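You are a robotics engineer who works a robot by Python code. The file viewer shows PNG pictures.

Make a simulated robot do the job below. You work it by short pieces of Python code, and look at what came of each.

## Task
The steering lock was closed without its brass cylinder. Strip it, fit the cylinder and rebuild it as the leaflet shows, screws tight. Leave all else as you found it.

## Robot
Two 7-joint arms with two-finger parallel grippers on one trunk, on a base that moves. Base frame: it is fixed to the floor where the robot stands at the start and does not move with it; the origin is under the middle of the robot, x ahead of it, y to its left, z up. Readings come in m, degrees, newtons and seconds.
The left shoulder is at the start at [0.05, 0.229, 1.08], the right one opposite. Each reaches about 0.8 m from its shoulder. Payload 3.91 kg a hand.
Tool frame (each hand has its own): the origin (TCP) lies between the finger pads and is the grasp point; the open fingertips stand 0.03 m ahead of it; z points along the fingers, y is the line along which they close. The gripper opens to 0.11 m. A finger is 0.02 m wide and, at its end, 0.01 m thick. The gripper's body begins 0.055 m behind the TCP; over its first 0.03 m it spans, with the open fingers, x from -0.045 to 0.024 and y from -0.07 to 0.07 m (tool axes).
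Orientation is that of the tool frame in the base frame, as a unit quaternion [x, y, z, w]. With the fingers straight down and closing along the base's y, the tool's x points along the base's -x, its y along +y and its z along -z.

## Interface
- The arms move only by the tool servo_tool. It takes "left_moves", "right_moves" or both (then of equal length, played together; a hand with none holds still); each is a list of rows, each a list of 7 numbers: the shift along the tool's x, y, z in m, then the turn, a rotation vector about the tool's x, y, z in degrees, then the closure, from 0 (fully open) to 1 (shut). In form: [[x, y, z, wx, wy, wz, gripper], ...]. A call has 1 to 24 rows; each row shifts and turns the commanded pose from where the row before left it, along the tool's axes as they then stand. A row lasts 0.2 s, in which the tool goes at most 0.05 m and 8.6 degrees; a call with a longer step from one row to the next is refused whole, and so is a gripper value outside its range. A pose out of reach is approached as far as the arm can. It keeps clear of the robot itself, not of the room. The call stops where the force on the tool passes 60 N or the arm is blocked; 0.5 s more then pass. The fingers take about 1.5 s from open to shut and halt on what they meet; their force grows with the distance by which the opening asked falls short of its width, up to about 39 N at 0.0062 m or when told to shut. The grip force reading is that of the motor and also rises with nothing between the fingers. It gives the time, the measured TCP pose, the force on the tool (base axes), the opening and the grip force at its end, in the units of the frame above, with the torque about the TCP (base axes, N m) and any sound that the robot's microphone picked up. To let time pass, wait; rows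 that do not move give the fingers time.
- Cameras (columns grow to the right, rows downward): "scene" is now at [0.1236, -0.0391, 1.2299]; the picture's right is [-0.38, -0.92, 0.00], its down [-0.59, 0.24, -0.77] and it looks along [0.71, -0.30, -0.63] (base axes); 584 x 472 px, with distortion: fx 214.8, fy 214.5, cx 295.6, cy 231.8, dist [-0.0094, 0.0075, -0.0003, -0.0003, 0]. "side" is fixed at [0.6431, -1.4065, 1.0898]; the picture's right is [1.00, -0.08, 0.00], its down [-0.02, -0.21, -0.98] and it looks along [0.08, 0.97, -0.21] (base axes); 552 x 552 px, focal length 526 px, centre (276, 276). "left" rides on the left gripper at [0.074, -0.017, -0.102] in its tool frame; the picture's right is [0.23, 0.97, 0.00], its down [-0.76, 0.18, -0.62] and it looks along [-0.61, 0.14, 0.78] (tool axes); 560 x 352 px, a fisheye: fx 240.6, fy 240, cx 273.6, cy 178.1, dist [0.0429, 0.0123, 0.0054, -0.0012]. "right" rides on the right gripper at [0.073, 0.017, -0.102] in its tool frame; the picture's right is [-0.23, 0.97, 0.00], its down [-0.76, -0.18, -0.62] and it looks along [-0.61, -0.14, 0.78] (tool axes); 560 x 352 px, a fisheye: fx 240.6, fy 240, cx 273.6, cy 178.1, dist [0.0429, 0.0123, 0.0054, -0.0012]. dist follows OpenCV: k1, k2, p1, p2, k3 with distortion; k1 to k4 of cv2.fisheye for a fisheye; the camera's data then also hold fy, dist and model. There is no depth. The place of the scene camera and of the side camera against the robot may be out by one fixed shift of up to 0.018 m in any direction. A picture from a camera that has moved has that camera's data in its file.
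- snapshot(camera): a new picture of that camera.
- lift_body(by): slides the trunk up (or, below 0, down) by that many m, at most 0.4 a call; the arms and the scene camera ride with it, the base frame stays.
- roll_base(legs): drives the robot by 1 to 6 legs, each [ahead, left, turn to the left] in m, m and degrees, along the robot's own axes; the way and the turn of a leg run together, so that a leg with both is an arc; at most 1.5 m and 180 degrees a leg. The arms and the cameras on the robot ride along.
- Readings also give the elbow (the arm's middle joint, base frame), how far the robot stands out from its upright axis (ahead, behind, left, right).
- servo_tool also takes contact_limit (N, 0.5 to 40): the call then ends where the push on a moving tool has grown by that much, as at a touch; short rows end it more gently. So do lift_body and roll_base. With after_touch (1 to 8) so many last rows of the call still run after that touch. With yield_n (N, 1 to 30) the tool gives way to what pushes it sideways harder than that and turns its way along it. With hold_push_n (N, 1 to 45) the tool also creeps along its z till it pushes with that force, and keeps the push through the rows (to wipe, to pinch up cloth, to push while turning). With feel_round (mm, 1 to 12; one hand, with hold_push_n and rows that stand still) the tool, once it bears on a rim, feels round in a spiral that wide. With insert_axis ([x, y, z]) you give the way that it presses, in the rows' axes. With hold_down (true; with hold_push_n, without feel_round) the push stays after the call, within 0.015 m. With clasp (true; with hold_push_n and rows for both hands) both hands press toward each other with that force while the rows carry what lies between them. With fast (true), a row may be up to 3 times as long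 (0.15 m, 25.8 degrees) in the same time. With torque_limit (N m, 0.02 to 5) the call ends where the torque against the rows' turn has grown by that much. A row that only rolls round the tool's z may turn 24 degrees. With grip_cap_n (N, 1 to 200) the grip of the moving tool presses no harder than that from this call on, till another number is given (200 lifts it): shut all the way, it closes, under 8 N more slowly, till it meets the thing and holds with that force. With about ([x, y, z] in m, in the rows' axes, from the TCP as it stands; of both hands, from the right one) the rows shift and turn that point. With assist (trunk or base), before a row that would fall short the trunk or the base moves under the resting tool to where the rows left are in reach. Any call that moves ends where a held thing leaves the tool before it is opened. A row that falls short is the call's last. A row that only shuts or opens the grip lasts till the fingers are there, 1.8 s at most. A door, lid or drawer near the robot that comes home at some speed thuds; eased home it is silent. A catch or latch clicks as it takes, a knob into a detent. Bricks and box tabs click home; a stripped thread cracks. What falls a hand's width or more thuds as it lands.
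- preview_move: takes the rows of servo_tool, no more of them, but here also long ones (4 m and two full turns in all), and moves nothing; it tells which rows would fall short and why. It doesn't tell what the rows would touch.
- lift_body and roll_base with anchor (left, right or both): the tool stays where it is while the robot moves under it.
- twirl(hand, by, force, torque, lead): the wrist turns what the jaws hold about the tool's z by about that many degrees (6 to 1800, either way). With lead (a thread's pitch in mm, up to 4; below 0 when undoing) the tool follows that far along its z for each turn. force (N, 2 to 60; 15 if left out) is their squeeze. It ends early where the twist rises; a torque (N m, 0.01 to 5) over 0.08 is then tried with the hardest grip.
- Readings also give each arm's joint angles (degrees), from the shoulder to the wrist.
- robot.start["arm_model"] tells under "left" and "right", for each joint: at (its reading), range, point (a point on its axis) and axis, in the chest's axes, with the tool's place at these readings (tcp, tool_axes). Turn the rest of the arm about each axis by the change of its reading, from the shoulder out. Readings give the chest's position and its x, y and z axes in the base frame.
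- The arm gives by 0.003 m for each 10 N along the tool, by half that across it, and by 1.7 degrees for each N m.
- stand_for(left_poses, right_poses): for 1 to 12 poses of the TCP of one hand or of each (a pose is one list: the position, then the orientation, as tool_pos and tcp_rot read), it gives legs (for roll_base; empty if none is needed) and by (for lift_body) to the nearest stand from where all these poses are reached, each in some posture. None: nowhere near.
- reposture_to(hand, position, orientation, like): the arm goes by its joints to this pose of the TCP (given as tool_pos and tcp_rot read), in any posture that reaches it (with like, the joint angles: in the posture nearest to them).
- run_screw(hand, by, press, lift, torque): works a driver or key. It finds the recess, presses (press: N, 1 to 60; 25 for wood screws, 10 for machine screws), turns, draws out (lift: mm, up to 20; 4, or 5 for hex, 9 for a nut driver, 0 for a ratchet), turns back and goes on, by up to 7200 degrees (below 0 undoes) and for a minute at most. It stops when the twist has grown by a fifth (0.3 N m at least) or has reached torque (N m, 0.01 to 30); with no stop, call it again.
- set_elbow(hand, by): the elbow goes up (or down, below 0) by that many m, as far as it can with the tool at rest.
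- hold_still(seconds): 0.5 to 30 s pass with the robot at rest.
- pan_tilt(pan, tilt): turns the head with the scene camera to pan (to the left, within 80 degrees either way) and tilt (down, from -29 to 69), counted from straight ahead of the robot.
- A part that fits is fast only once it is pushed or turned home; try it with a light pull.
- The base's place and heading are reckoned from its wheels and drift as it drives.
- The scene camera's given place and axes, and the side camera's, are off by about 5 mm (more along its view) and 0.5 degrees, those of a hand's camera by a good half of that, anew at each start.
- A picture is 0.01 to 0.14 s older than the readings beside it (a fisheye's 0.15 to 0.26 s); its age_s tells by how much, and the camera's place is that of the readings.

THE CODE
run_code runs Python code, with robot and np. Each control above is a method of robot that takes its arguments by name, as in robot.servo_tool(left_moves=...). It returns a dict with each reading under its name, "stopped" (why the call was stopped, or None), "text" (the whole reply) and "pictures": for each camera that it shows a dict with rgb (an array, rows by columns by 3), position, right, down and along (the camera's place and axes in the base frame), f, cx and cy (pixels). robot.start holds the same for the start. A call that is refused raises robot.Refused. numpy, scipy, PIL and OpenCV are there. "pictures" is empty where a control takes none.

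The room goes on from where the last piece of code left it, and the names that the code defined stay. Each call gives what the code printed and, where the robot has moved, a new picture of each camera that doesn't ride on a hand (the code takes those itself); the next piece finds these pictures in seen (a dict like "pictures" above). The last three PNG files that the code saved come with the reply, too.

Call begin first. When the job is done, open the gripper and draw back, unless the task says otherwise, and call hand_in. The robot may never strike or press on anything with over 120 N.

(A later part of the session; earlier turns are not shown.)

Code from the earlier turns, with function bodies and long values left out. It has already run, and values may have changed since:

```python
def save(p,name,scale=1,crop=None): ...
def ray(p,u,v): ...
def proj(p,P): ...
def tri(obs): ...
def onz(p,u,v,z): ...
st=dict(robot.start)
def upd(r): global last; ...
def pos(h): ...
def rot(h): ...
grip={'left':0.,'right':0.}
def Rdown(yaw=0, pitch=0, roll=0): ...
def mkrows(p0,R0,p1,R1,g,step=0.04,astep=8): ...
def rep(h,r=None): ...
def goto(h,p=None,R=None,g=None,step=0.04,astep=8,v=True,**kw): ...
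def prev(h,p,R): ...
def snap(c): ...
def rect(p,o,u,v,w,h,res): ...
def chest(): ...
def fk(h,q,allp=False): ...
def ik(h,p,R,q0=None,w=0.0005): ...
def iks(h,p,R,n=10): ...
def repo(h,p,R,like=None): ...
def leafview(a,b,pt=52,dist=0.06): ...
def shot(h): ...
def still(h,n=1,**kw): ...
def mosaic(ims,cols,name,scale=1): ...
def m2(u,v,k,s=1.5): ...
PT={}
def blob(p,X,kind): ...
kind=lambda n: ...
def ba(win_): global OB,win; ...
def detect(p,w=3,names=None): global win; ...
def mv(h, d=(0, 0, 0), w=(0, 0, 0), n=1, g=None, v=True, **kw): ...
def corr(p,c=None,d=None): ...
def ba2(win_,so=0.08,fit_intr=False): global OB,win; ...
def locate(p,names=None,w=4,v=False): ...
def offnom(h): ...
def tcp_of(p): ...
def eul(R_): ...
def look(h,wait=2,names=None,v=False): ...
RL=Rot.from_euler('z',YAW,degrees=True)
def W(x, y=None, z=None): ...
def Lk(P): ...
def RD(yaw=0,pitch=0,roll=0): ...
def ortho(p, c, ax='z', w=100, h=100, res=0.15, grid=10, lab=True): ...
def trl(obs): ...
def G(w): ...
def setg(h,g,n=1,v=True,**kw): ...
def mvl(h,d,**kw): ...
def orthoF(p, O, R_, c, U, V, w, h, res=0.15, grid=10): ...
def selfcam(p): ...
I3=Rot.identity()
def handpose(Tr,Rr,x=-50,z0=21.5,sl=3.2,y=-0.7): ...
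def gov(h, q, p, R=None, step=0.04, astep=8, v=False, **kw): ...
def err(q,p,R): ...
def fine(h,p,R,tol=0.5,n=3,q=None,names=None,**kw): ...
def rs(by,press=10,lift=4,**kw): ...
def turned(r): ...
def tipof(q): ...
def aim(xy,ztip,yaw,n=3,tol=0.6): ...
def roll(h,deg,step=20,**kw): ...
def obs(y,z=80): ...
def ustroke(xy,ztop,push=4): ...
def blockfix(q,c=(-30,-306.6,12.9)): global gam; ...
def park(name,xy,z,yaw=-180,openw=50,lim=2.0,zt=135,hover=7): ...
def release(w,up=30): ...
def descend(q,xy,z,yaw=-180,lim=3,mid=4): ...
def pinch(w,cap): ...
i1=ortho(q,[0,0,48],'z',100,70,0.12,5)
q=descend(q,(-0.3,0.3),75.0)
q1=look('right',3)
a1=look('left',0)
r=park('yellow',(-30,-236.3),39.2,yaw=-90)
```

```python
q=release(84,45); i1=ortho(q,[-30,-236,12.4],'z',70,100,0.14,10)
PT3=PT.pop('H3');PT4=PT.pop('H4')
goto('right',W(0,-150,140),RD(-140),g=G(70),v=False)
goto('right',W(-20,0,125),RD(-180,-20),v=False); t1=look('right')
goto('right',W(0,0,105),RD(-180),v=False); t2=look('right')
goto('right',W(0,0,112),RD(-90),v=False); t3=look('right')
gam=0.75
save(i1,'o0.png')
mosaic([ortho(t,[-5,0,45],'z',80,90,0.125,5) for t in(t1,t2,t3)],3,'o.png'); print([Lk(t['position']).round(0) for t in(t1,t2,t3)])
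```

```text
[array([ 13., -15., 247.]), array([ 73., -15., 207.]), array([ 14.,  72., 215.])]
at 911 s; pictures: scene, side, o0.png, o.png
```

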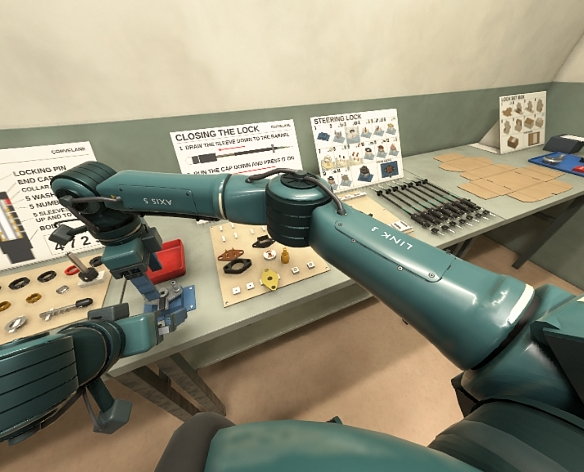

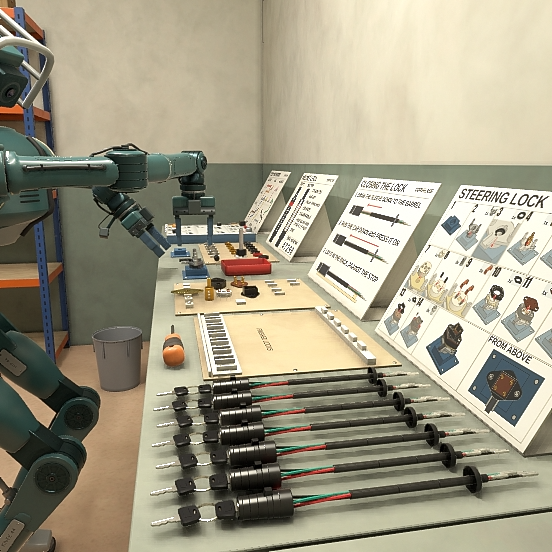

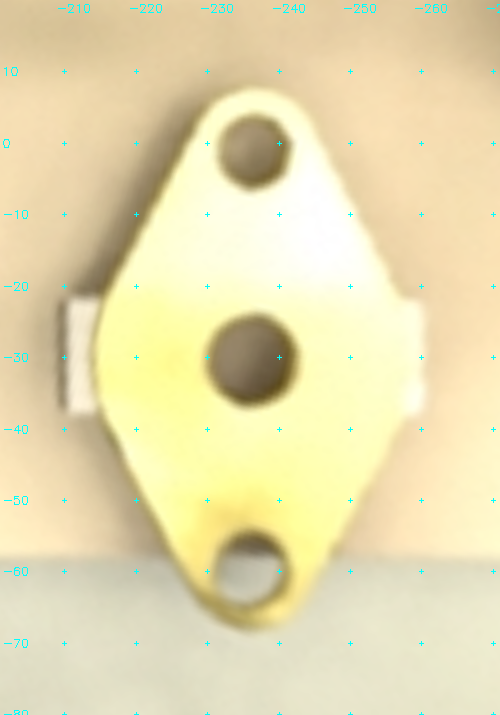

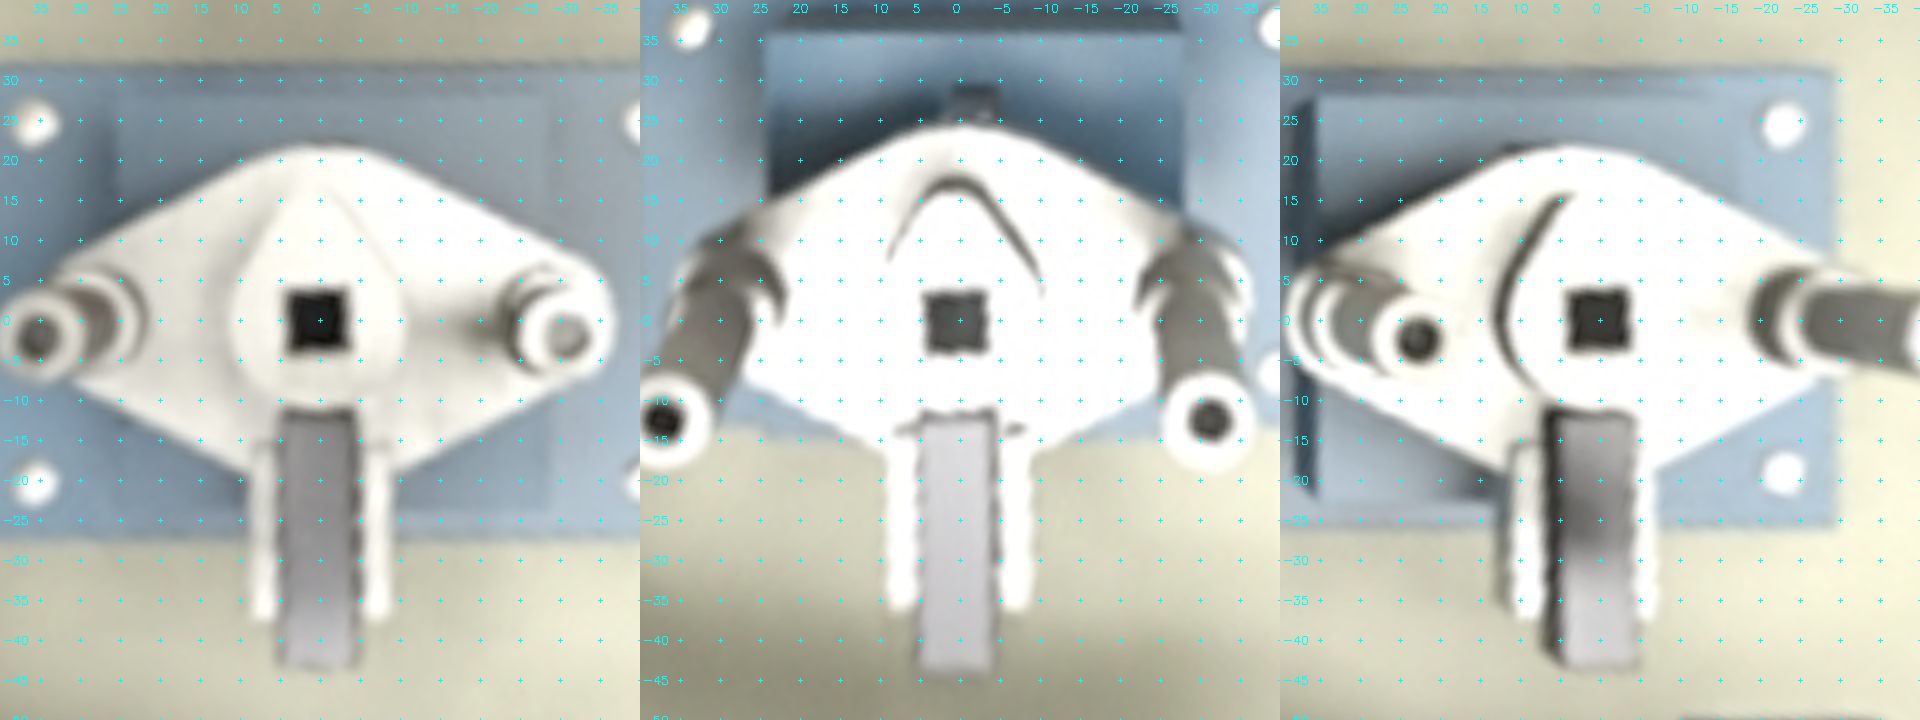

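```python
REF_BOLT=(t1,t2,t3)
goto('right',W(-15,0,115),RD(-180),g=G(22),v=False)
q=fine('right',W(-27,0.2,95),RD(-180),tol=0.7)
i1=ortho(q,[-20,0,45],'z',60,70,0.12,5)
q=descend(q,(-27,0.2),72.8,lim=2)
a1=look('left',0)
mosaic([i1,ortho(a1,[-37,0,45],'x',70,50,0.08,5)],2,'o.png')
```

```text
right fine err [0.35 0.06 0.14] [ 0.07 -0.05  0.11] n 5 it 2
at [-26.75   0.02  73.24] [  -0.03   -0.02 -173.78] 4 None
at 919 s; pictures: scene, side, o.png
```

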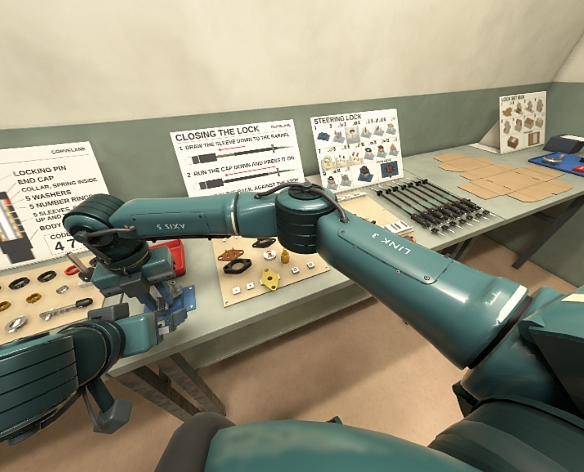

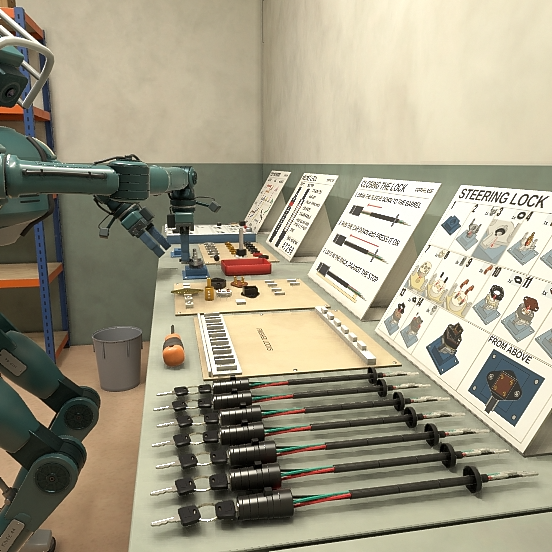

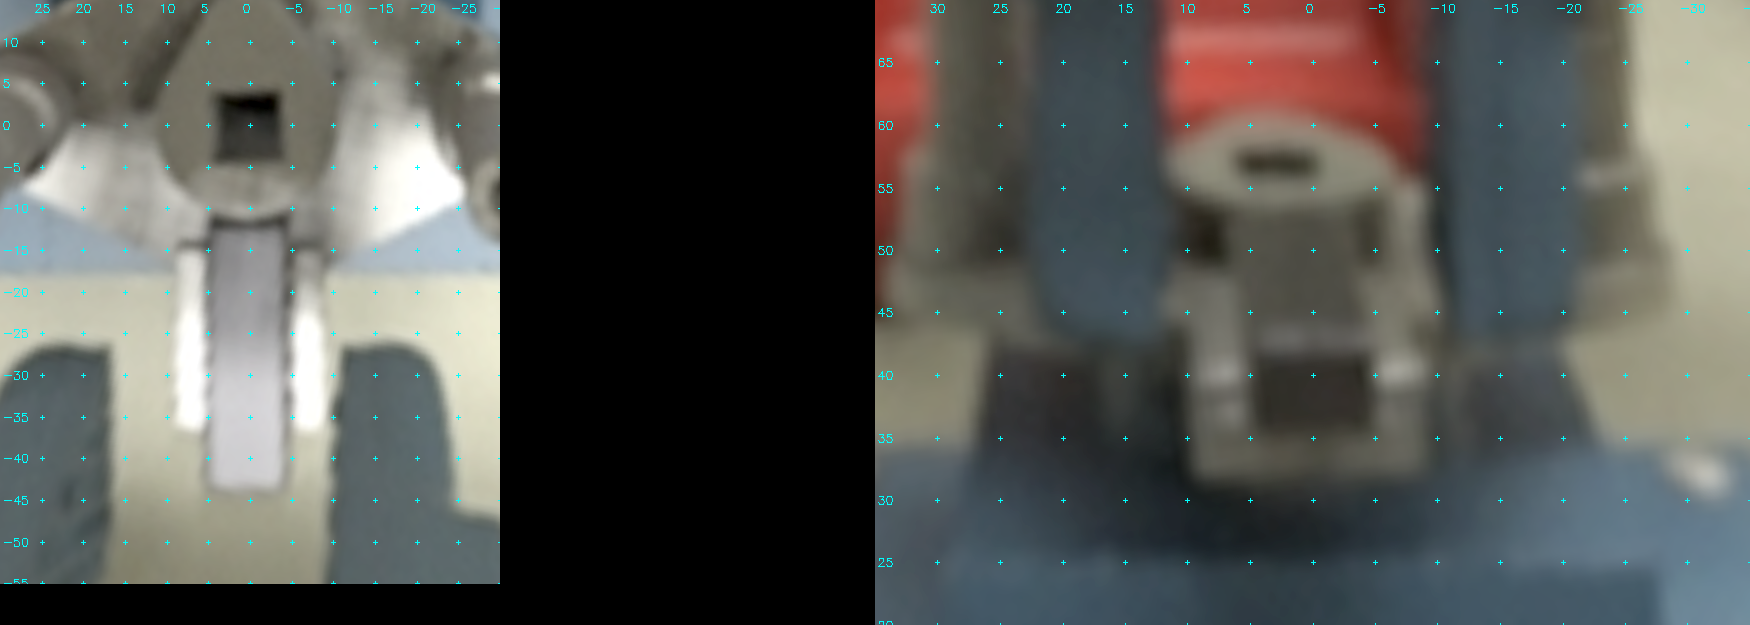

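```python
mvl('right',[0,0,-1.1],n=2,contact_limit=2)
q0=pinch(9.5,15)
r=mvl('right',[0,0,8],n=6,contact_limit=2.5); q1=look('right',3); a1=look('left',0); print(Lk(q1['T']),st['right_mean force']); INHAND_BOLT=(q0,q1)
mosaic([ortho(a1,[-37,0,48],'x',60,50,0.08,5)]+[orthoF(selfcam(x),np.zeros(3),I3,[0,0,27],[0,1,0],[-1,0,0],40,50,0.08,5) for x in(q0,q1)],3,'o.png')
```

```text
right p [0.5179 0.0134 0.8716] e [   0.1   -0.  -173.8] F [-0.1, 0.4, -0.7] M [-0.03, -0.02, -0.02] op 0.0217 gf 0.0 stop None 
pinch [-26.8    0.36  72.11] [   0.08    0.03 -173.78] 0.009 13.4 [0.06, 0.27, -0.05]
right p [0.5182 0.0124 0.8795] e [   0.1   -0.  -173.8] F [-0.1, -0.7, 0.2] M [-0.03, -0.01, -0.02] op 0.009 gf 13.3 stop None 
[-26.9815  -0.4724  79.3727] [-0.27, -0.03, -0.22]
at 924 s; pictures: scene, side
```

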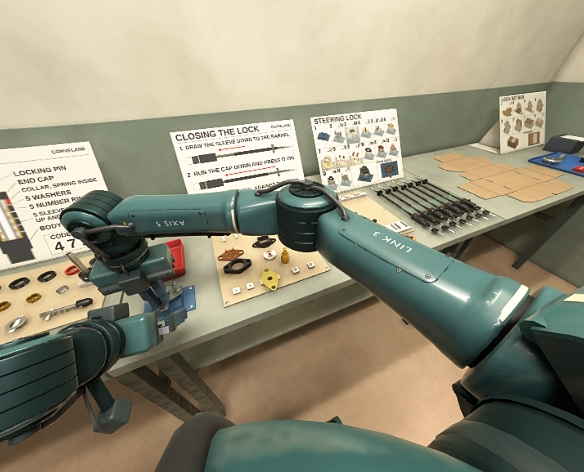

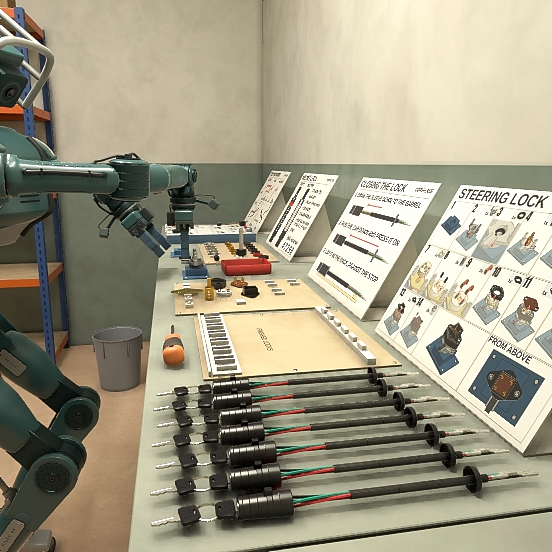

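View /workdir/runs/start0/o.png

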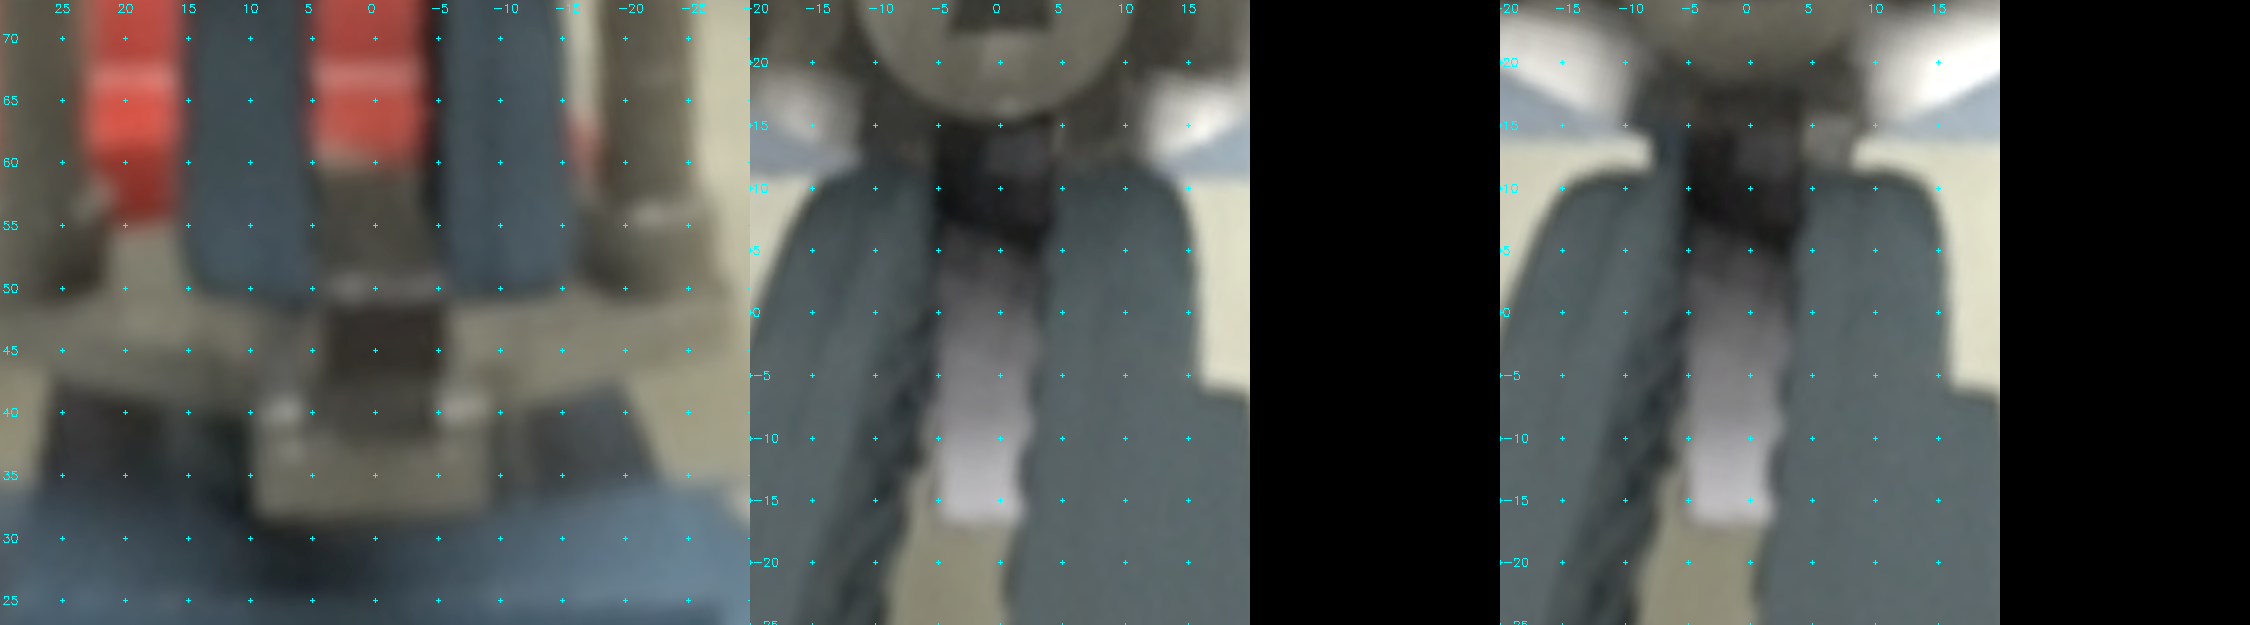

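```python
mvl('right',[0,0,58],n=5,v=False)
goto('right',W(0,-120,138),RD(-180),step=0.025,v=False)
r=park('bolt',(32,-352),37.8)
q=release(22,45); i1=ortho(q,[32,-352,10.6],'z',50,60,0.12,10)
mvl('right',[0,0,50],n=2,v=False)
goto('right',W(10,-150,140),RD(-120),g=G(40),v=False)
goto('right',W(3,0,130),RD(-90),v=False)
q=fine('right',W(3.3,0.3,102),RD(-90),tol=0.7)
mosaic([i1,ortho(q,[0,0,45],'z',70,60,0.1,5)],2,'o.png')
```

```text
right fine err [-0.13 -0.4   0.49] [0.01 0.04 0.2 ] n 1 it 2
right p [ 0.6132 -0.3299  0.8386] e [  -0.1    0.  -173.6] F [-0.4, -0.4, 0.0] M [0.0, 0.0, 0.02] op 0.009 gf 13.6 stop stopped in row 12 (right hand): the force on the tool changed by as much as was asked; the commanded pose now lies on the row's line, as far along as the tool got 
down [  32.8 -352.5   37.5] [  32.  -350.8   38.6] [  -0.07   -0.05 -173.73] [-0.12, -0.18, 0.31] 1 [83.7, 39.9, -89.2, 84.2, -94.5, 86.2, 43.5]
right fine err [0.23 0.31 0.57] [-0.05 -0.32 -0.22] n 3 it 2
at 948 s; pictures: scene, side, o.png
```

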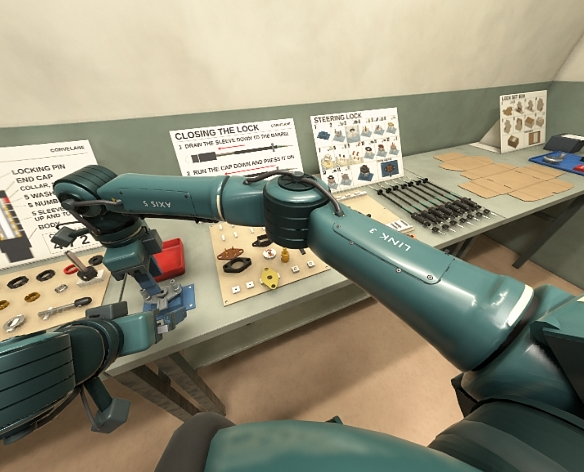

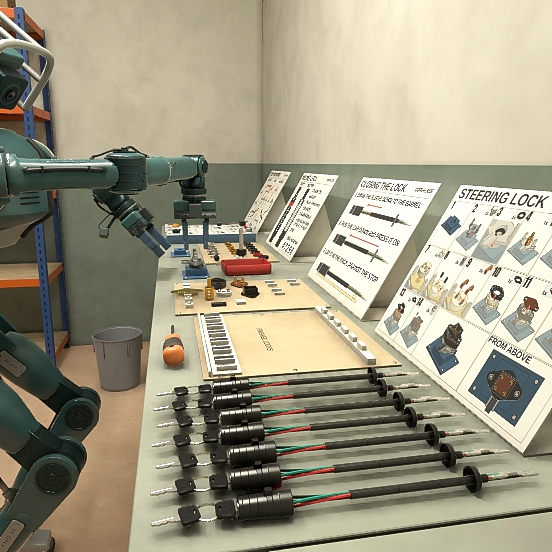

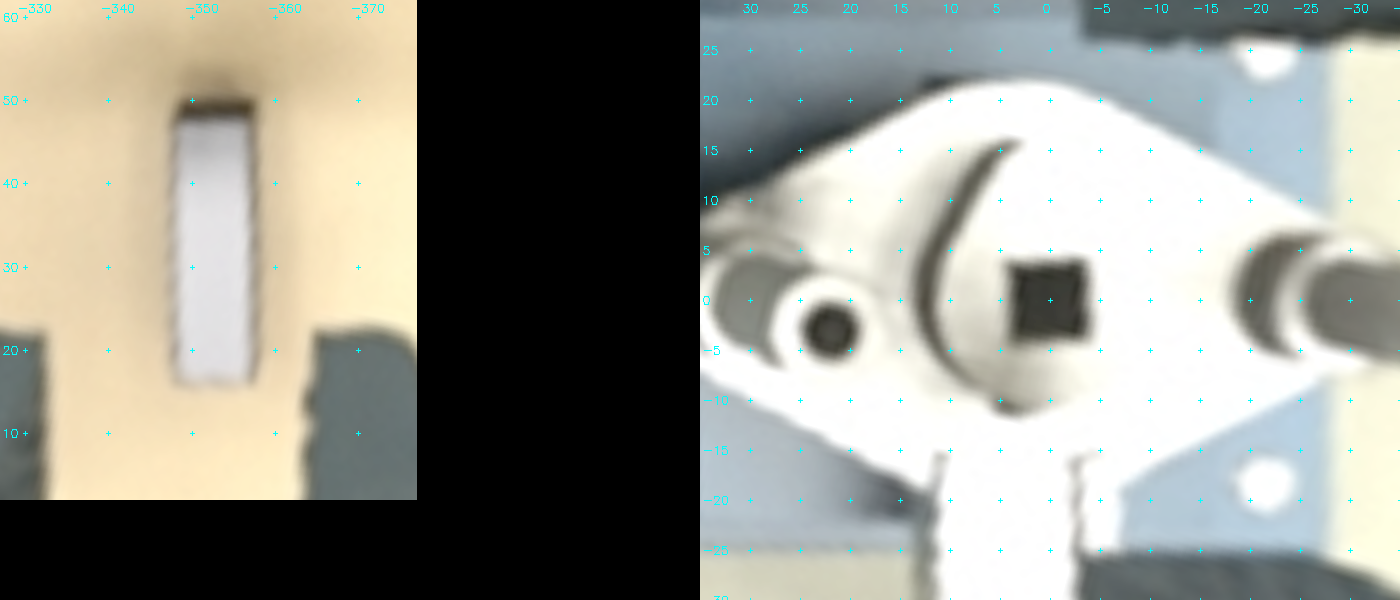

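```python
q=descend(q,(3.0,0.3),72.0,yaw=-90,lim=2)
q0=pinch(27,14)
r=mvl('right',[0,0,8],n=6,contact_limit=2.5); q1=look('right',3); a1=look('left',0); print(Lk(q1['T']),st['right_mean force']); INHAND_CAM=(q0,q1)
mosaic([orthoF(selfcam(x),np.zeros(3),I3,[0,0,27],[0,1,0],[-1,0,0],50,50,0.08,5) for x in(q0,q1)],2,'o.png')
```

```text
at [ 2.38  0.63 72.03] [ -0.14   0.28 -84.02] 3 None
pinch [ 2.32  0.66 72.02] [ -0.16   0.24 -83.75] 0.0262 12.1 [-0.1, -0.16, 0.12]
right p [0.5475 0.0163 0.8797] e [ -0.1   0.2 -83.7] F [-0.4, -0.3, 0.1] M [-0.01, -0.01, -0.01] op 0.0262 gf 11.8 stop None 
[ 2.8273  0.9568 79.9733] [0.07, 0.01, -0.43]
at 956 s; pictures: scene, side, o.png
```

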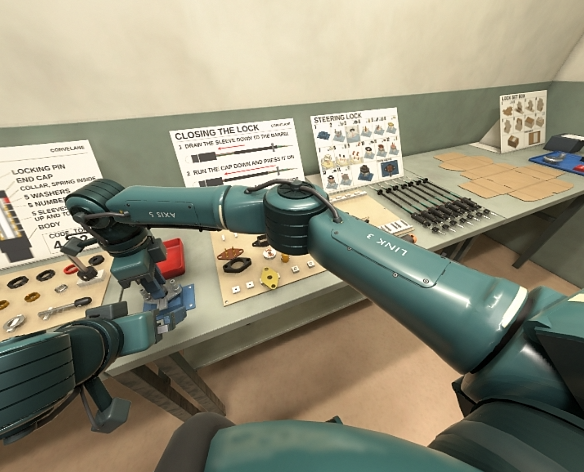

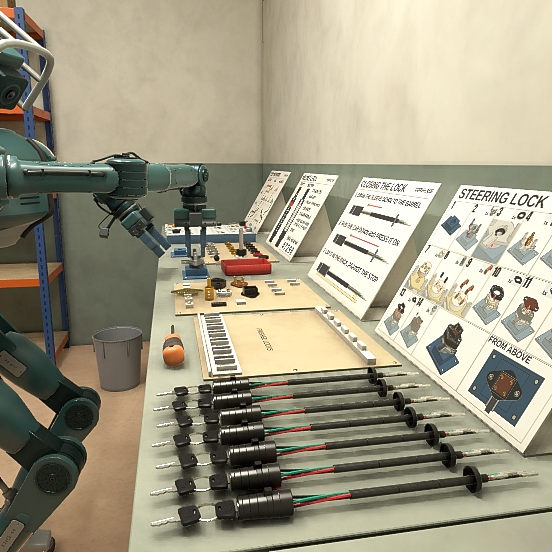

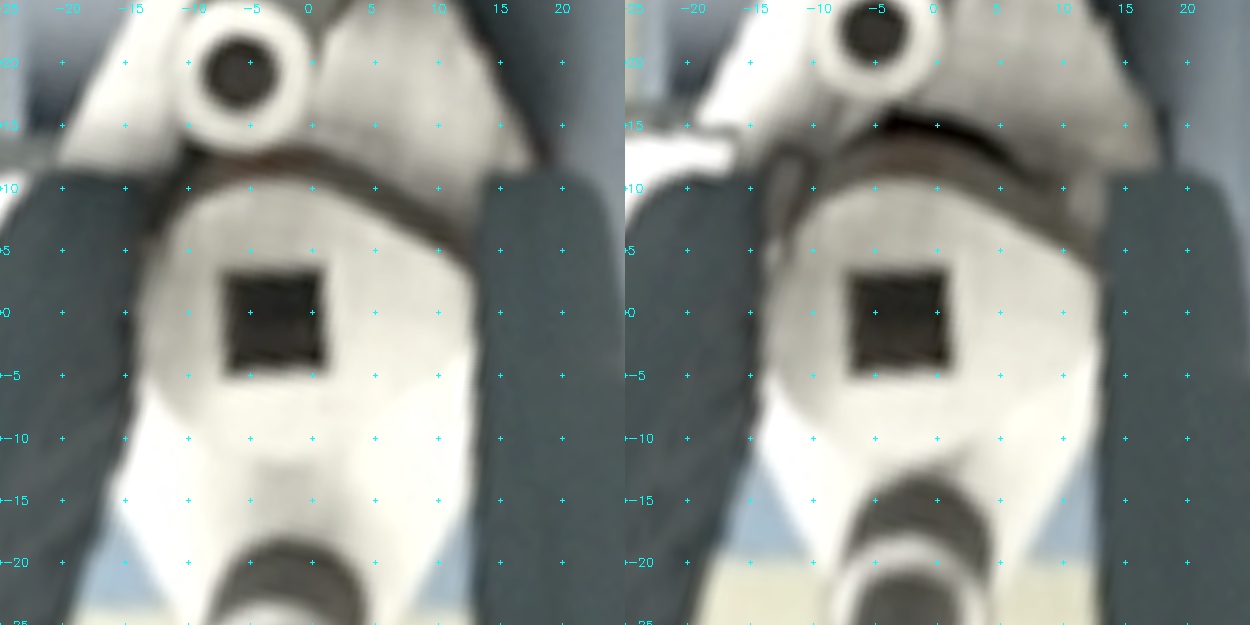

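```python
mvl('right',[0,0,58],n=5,v=False)
goto('right',W(20,-120,138),RD(-90),step=0.025,v=False)
r=park('cam',(127,-350),37.7,yaw=-90)
q=release(36,45); i1=ortho(q,[127,-350,10.6],'z',50,60,0.12,10)
mvl('right',[0,0,50],n=2,v=False)
goto('right',W(10,-150,140),RD(-140),g=G(90),v=False)
goto('right',W(-25,12,120),RD(-180,-24),v=False); t1=look('right')
goto('right',W(-20,0,108),RD(-180),v=False); t2=look('right')
goto('right',W(0,-20,112),RD(-90),v=False); t3=look('right')
gam=0.6
save(i1,'o0.png')
mosaic([ortho(t,[0,0,37.5],'z',44,44,0.07,5) for t in(t1,t2,t3)],3,'o.png'); print([Lk(t['position']).round(0) for t in(t1,t2,t3)])
```

```text
right fine err [ 1.63 -0.76  0.47] [-0.12  0.39 -0.21] n 0 it 2
right p [ 0.7092 -0.32    0.8393] e [ -0.5  -0.1 -84. ] F [-0.5, 1.0, -0.5] M [0.02, 0.02, 0.01] op 0.0262 gf 12.1 stop stopped in row 10 (right hand): the force on the tool changed by as much as was asked; the commanded pose now lies on the row's line, as far along as the tool got 
down [ 127.5 -350.8   38.6] [ 128.6 -351.2   39.3] [ -0.4   -0.11 -84.16] [0.42, -0.09, 0.16] 0 [84.5, 21.5, -88.0, 46.5, -93.7, 86.8, -65.5]
[array([  2.,  -2., 245.]), array([ 53., -13., 210.]), array([ 14.,  53., 214.])]
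at 982 s; pictures: scene, side, o0.png, o.png
```

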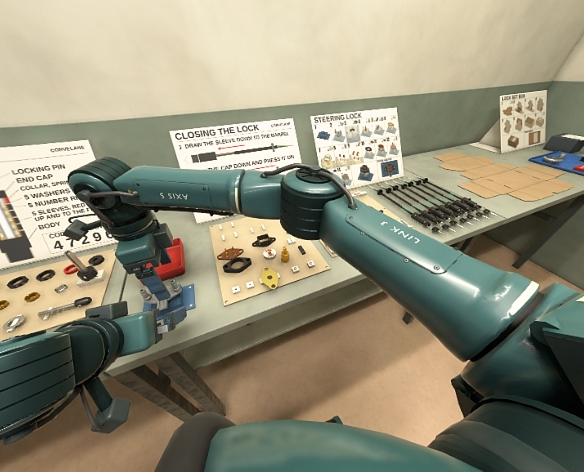

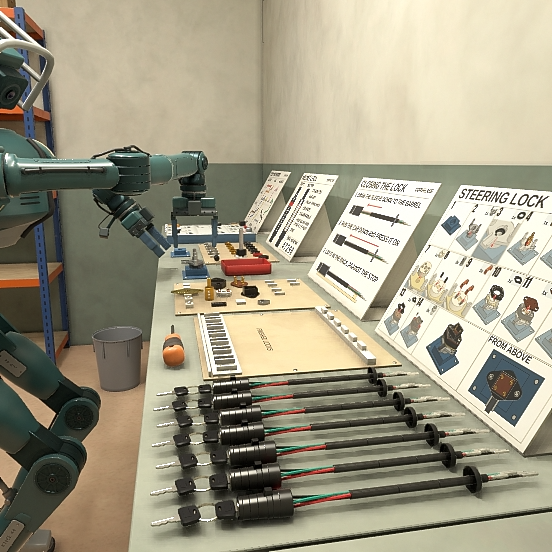

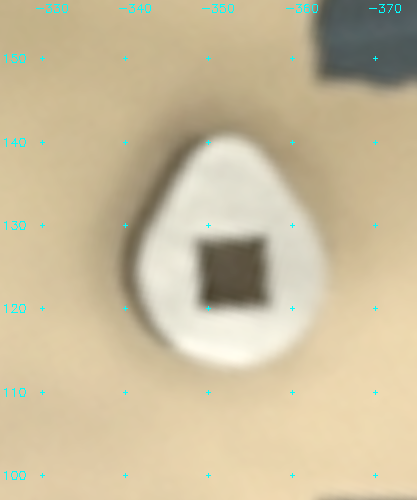

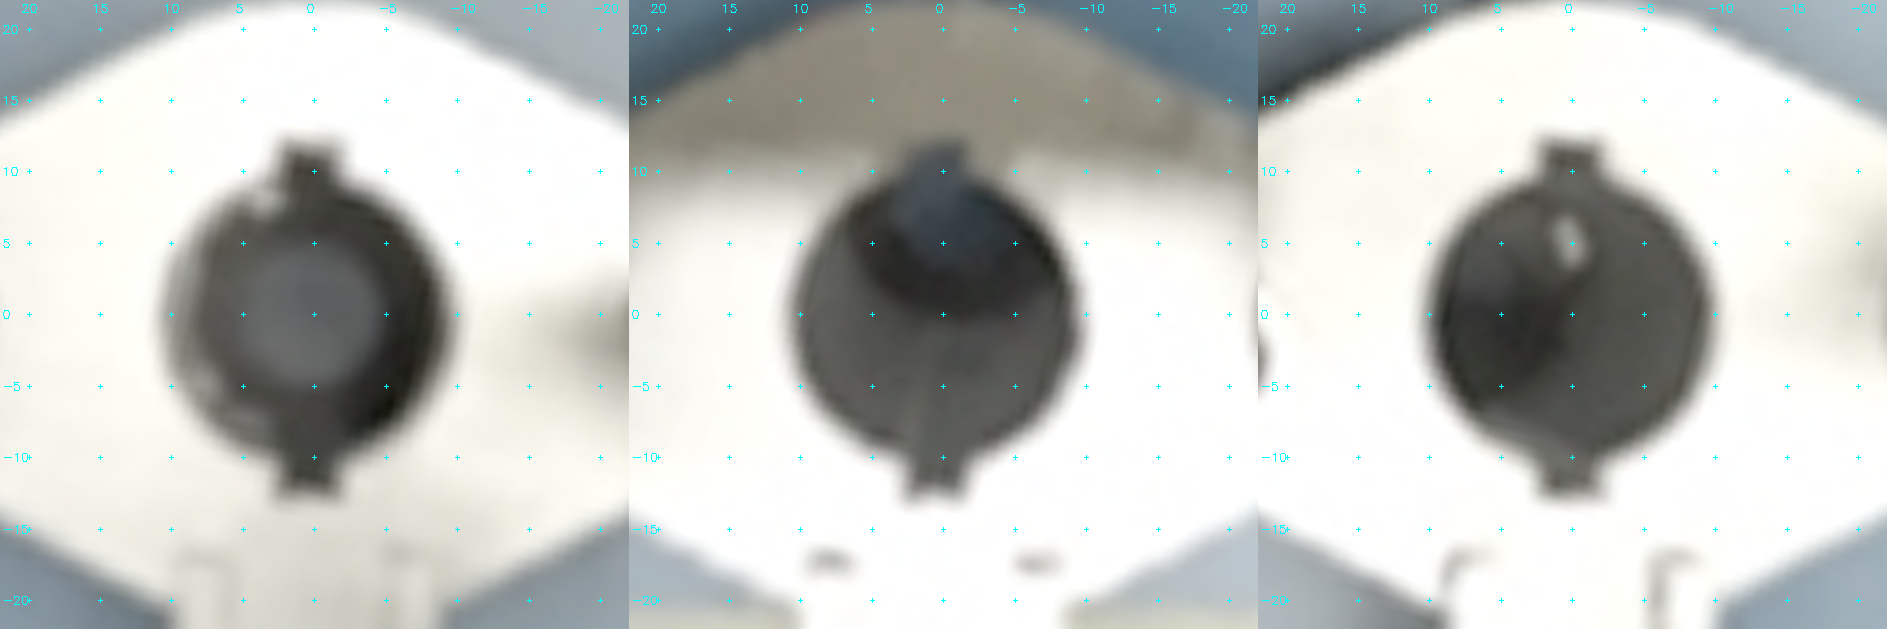

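```python
goto('right',W(10,-150,150),RD(-95),g=G(24),v=False)
goto('right',W(16,-296,130),RD(-95),v=False); c1=look('right')
goto('right',W(16,-296,97),RD(-95),v=False); c2=look('right'); print(c1['n'],c2['n'],Lk(c1['T']),Lk(c2['T']),Lk(pos('right')))
gam=1.5
mosaic([ortho(c,[16,-296,z],'z',40,40,0.08,5) for c in(c1,c2) for z in(53,33)],4,'o.png',0.95)
```

```text
0 0 [  13.9816 -295.2839  128.136 ] [  14.4305 -297.5881   97.7008] [  15.4066 -296.7768   96.6   ]
at 986 s; pictures: scene, side, o.png
```

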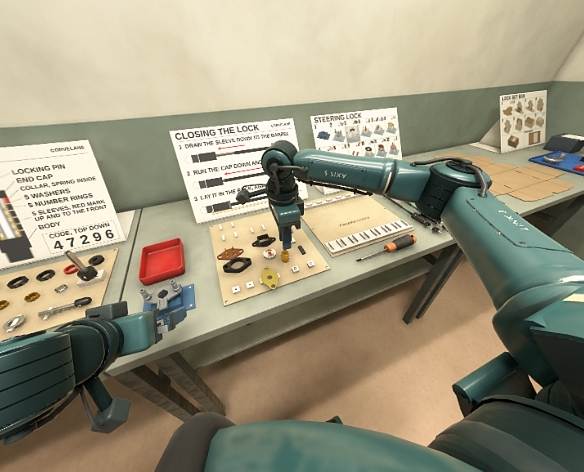

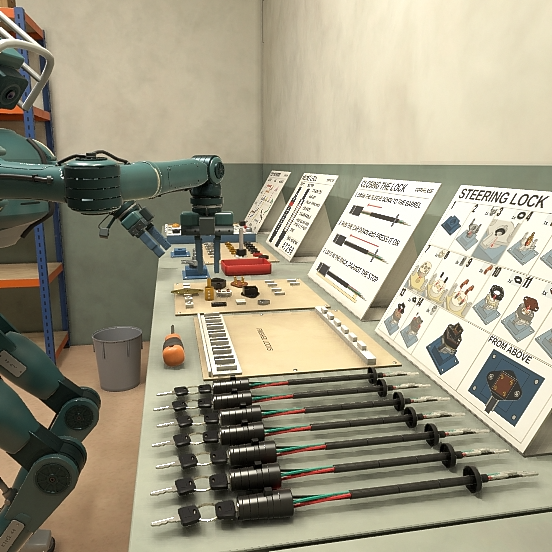

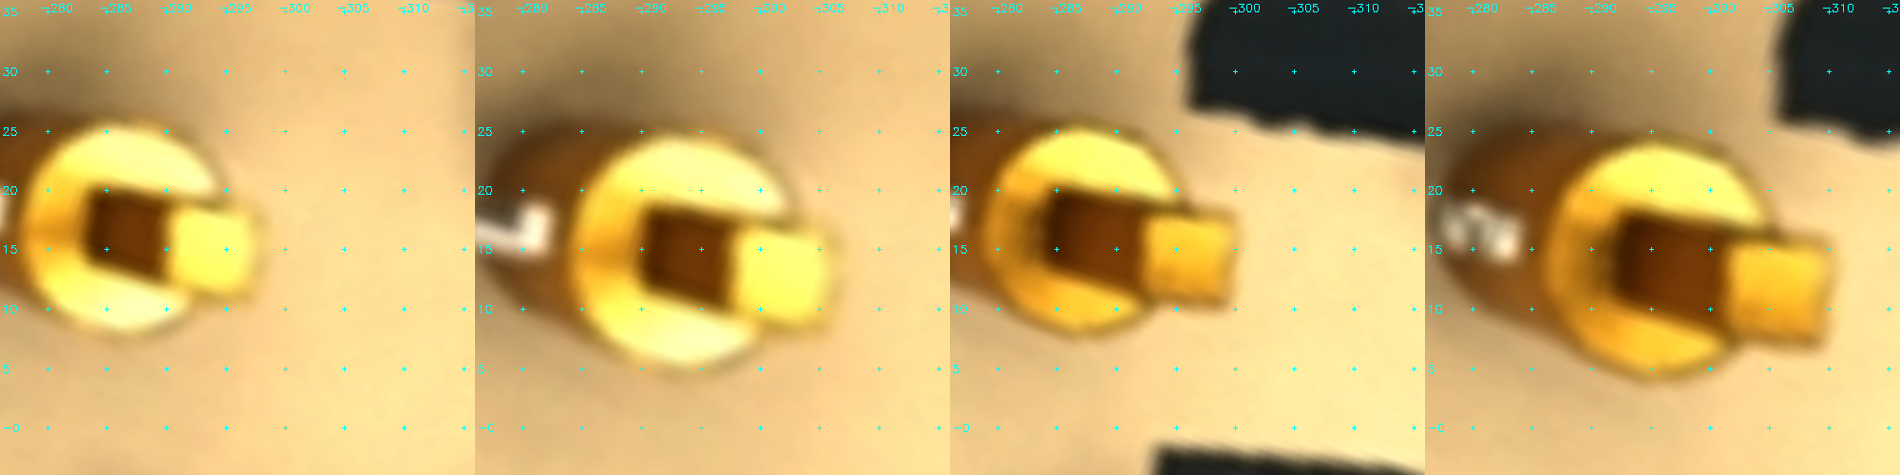

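```python
mv('right',RL.apply([0.0003,0.0015,0]),[0,0,-0.5],v=False)
r=mvl('right',[0,0,-28.3],n=10,contact_limit=3)
setg('right',G(12),v=False); setg('right',1.0,2,grip_cap_n=25); q0=look('right',3); print(Lk(q0['T']),Lk(pos('right')),st['right_mean force'])
mvl('right',[0,0,20],n=5); q1=look('right',3); print(st['right_mean force'])
gam=1.1
mosaic([orthoF(selfcam(x),np.zeros(3),I3,[0,0,36],[0,1,0],[-1,0,0],40,50,0.08,5) for x in(q0,q1)],2,'o.png')
```

```text
right p [ 0.5912 -0.2762  0.8693] e [ -0.1  -0.1 -89.4] F [-0.4, -0.2, -0.4] M [0.02, -0.01, 0.01] op 0.0237 gf 0.1 stop None 
right p [ 0.5912 -0.2761  0.8691] e [  0.    0.  -89.5] F [-0.4, 0.7, -0.4] M [0.0, -0.03, 0.0] op 0.007 gf 29.0 stop None 
[  16.4004 -295.2651   68.2397] [  15.7952 -295.0079   69.1   ] [-0.14, 0.25, 0.18]
right p [ 0.5914 -0.2764  0.889 ] e [  0.    0.  -89.5] F [-0.1, 0.3, -1.2] M [-0.01, -0.01, -0.01] op 0.007 gf 28.7 stop None 
[-0.18, -0.11, -0.96]
at 994 s; pictures: scene, side, o.png
```

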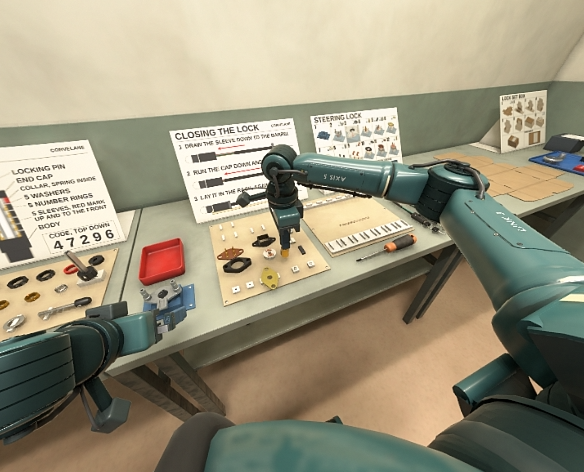

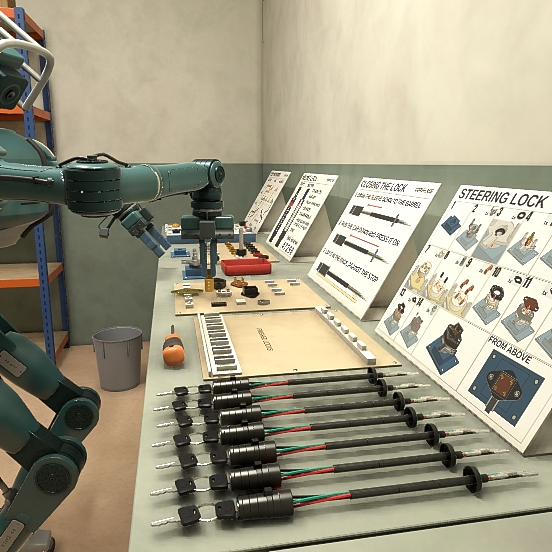

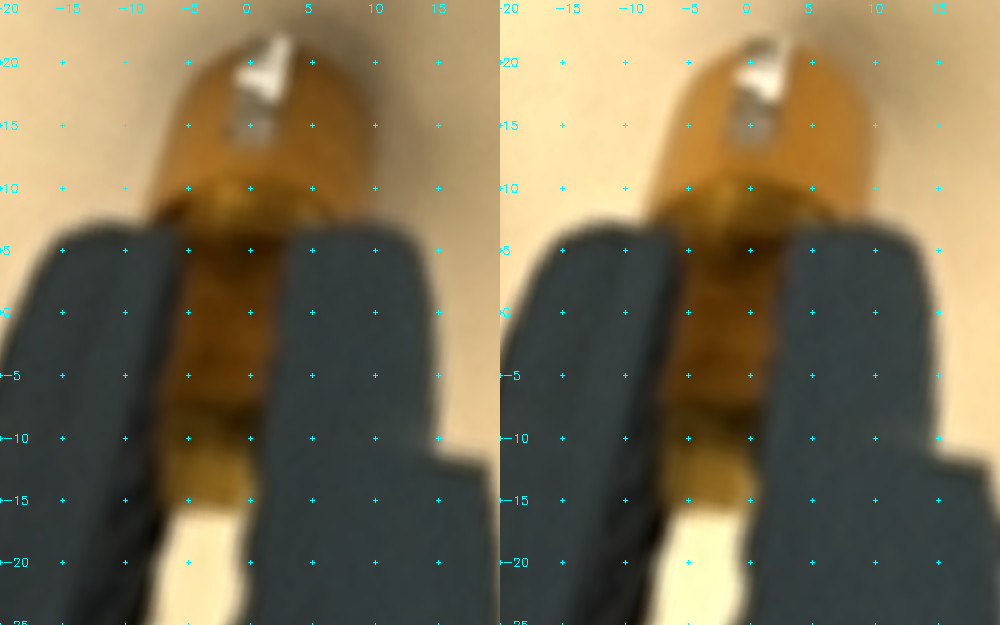

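```python
mvl('right',[0,0,72],n=5,v=False)
goto('right',W(0,0,160),RD(-90),step=0.025,v=False)
ims=[];CV=[]
for yw in(-90,-270,-180):
    if yw==-270: goto('right',W(0,0,114),RD(-180),v=False)
    goto('right',W(0,0,114),RD(yw),step=0.02,v=False); q=fine('right',W(0,0,114),RD(yw),tol=0.8,n=2); a=look('left',0); CV.append((q,a))
    print(Lk(q['T']),eul(q['R']),st['right_joint angles'],a['n'],a['d'].round(2))
    ims.append(ortho(a,[0,0,62],'x',44,64,0.08,5))
gam=0.8
mosaic(ims,3,'o.png'); print(Lk(a['position']))
```

```text
right fine err [-0.1   0.12 -0.16] [-0.32 -0.25  0.11] n 3 it 0
[ -0.0966   0.1166 113.8383] [  0.2448  -0.319  -83.8407] [91.3, -15.2, -85.7, 49.7, -91.9, 93.9, -26.0] 5 [-0.26 -0.48  0.46 -0.02 -0.    0.  ]
right fine err [ 0.42 -0.21  0.41] [ 0.05  0.1  -0.06] n 3 it 1
[  0.4185  -0.2128 114.4125] [ 0.1016 -0.0495 95.9893] [89.5, -15.5, -83.4, 48.9, -94.8, 94.8, 153.4] 5 [-0.23 -0.4   0.43 -0.02  0.    0.  ]
right fine err [ 0.02 -0.43 -0.2 ] [ 0.22 -0.11 -0.23] n 6 it 1
[  0.0154  -0.4323 113.8002] [  -0.2186    0.1094 -174.1835] [90.3, -15.0, -85.1, 49.8, -92.9, 93.6, 64.2] 5 [-0.29 -0.38  0.49 -0.02  0.    0.  ]
[-218.5059   14.0404  114.9839]
at 1012 s; pictures: scene, side, o.png
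```

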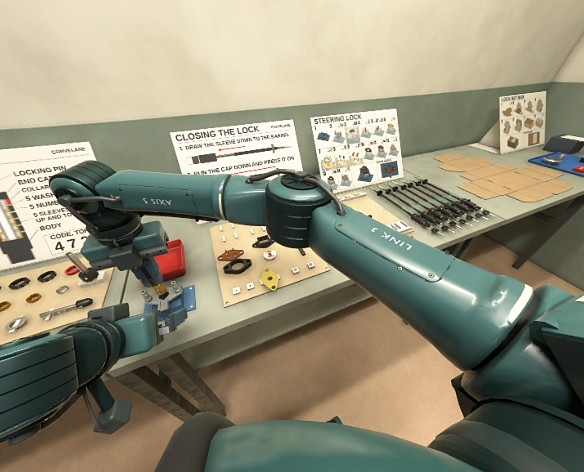

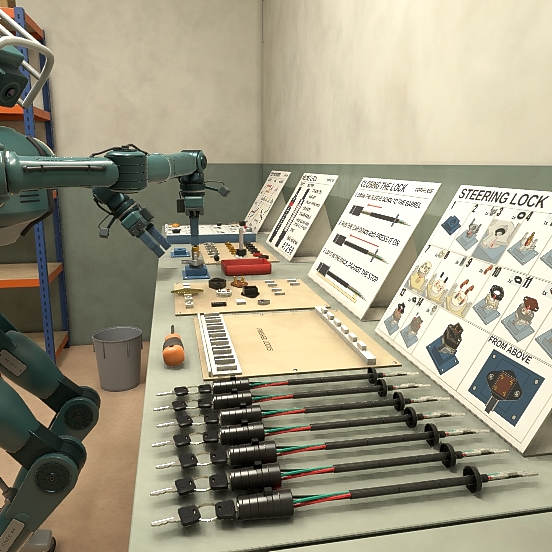

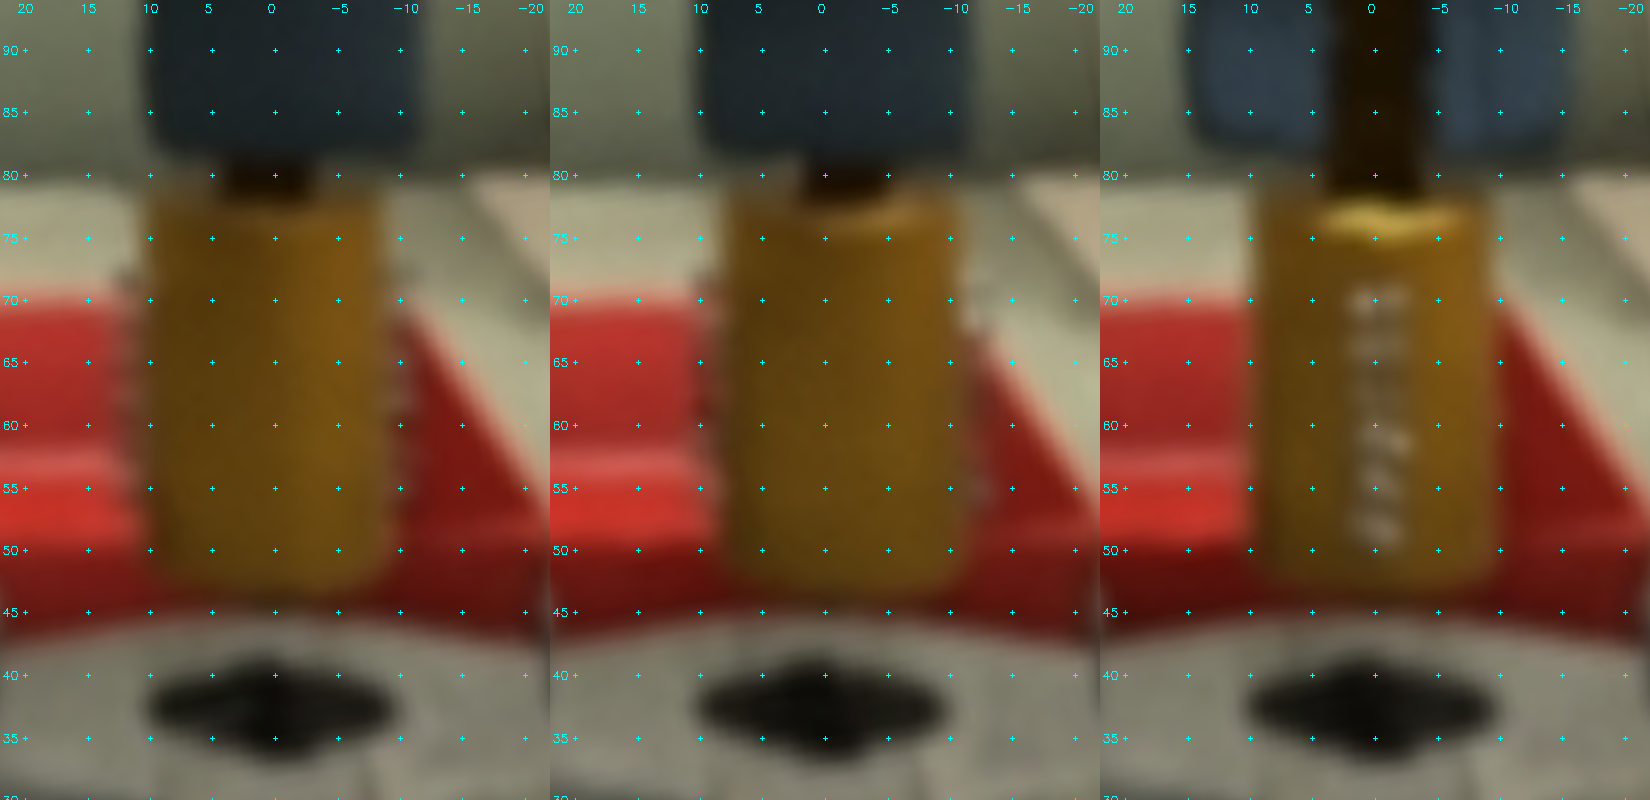

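```python
def nudge(h,tg,R_,tol=0.3,n=5,names=None,pt=None,atol=0.35):
    # bring the point pt (tool mm) to tg (lock mm); small errors are taken out by an up-and-back move
    pt=np.zeros(3) if pt is None else np.array(pt,float)
    for i in range(n+1):
        q=look(h,names=names); e=np.array(tg,float)-Lk(q['T']+q['R'].apply(pt*0.001)); a=np.degrees((R_*q['R'].inv()).as_rotvec())
        if i==n or (np.abs(e[:2]).max()<tol and abs(e[2])<0.8 and np.abs(a).max()<atol): break
        w=a*0.8 if np.abs(a).max()>=atol else np.zeros(3)
        d=RL.apply(e*np.array([0.8,0.8,0.6])*0.001)-np.cross(np.radians(w),q['R'].apply(pt*0.001))
        Ri=q['R'].inv(); g=grip[h]
        rows=[[*Ri.apply(d+[0,0,0.002]),*Ri.apply(w),g],[*Ri.apply([0,0,-0.001]),0,0,0,g],[*Ri.apply([0,0,-0.001]),0,0,0,g]]
        upd(robot.servo_tool(**{h+'_moves':[[float(x) for x in r] for r in rows]}))
    print('nudge err',(-e).round(2),RL.inv().apply(-a).round(2),'it',i,'n',q['n']); return q
mvl('right',[-1.2,0,-8],n=4,v=False)
CYL=[0.9,-0.6,65]
q=nudge('right',[-0.3,0.25,40.5],RD(-180),pt=CYL)
a=look('left',0)
mosaic([ortho(a,[0,0,48],'x',44,44,0.07,5),ortho(q,[0,0,37.5],'z',44,44,0.07,5)],2,'o.png')
```

```text
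nudge err [ 0.12 -0.13 -0.38] [ 0.26 -0.21 -0.21] it 3 n 5
at 1018 s; pictures: scene, side, o.png
```

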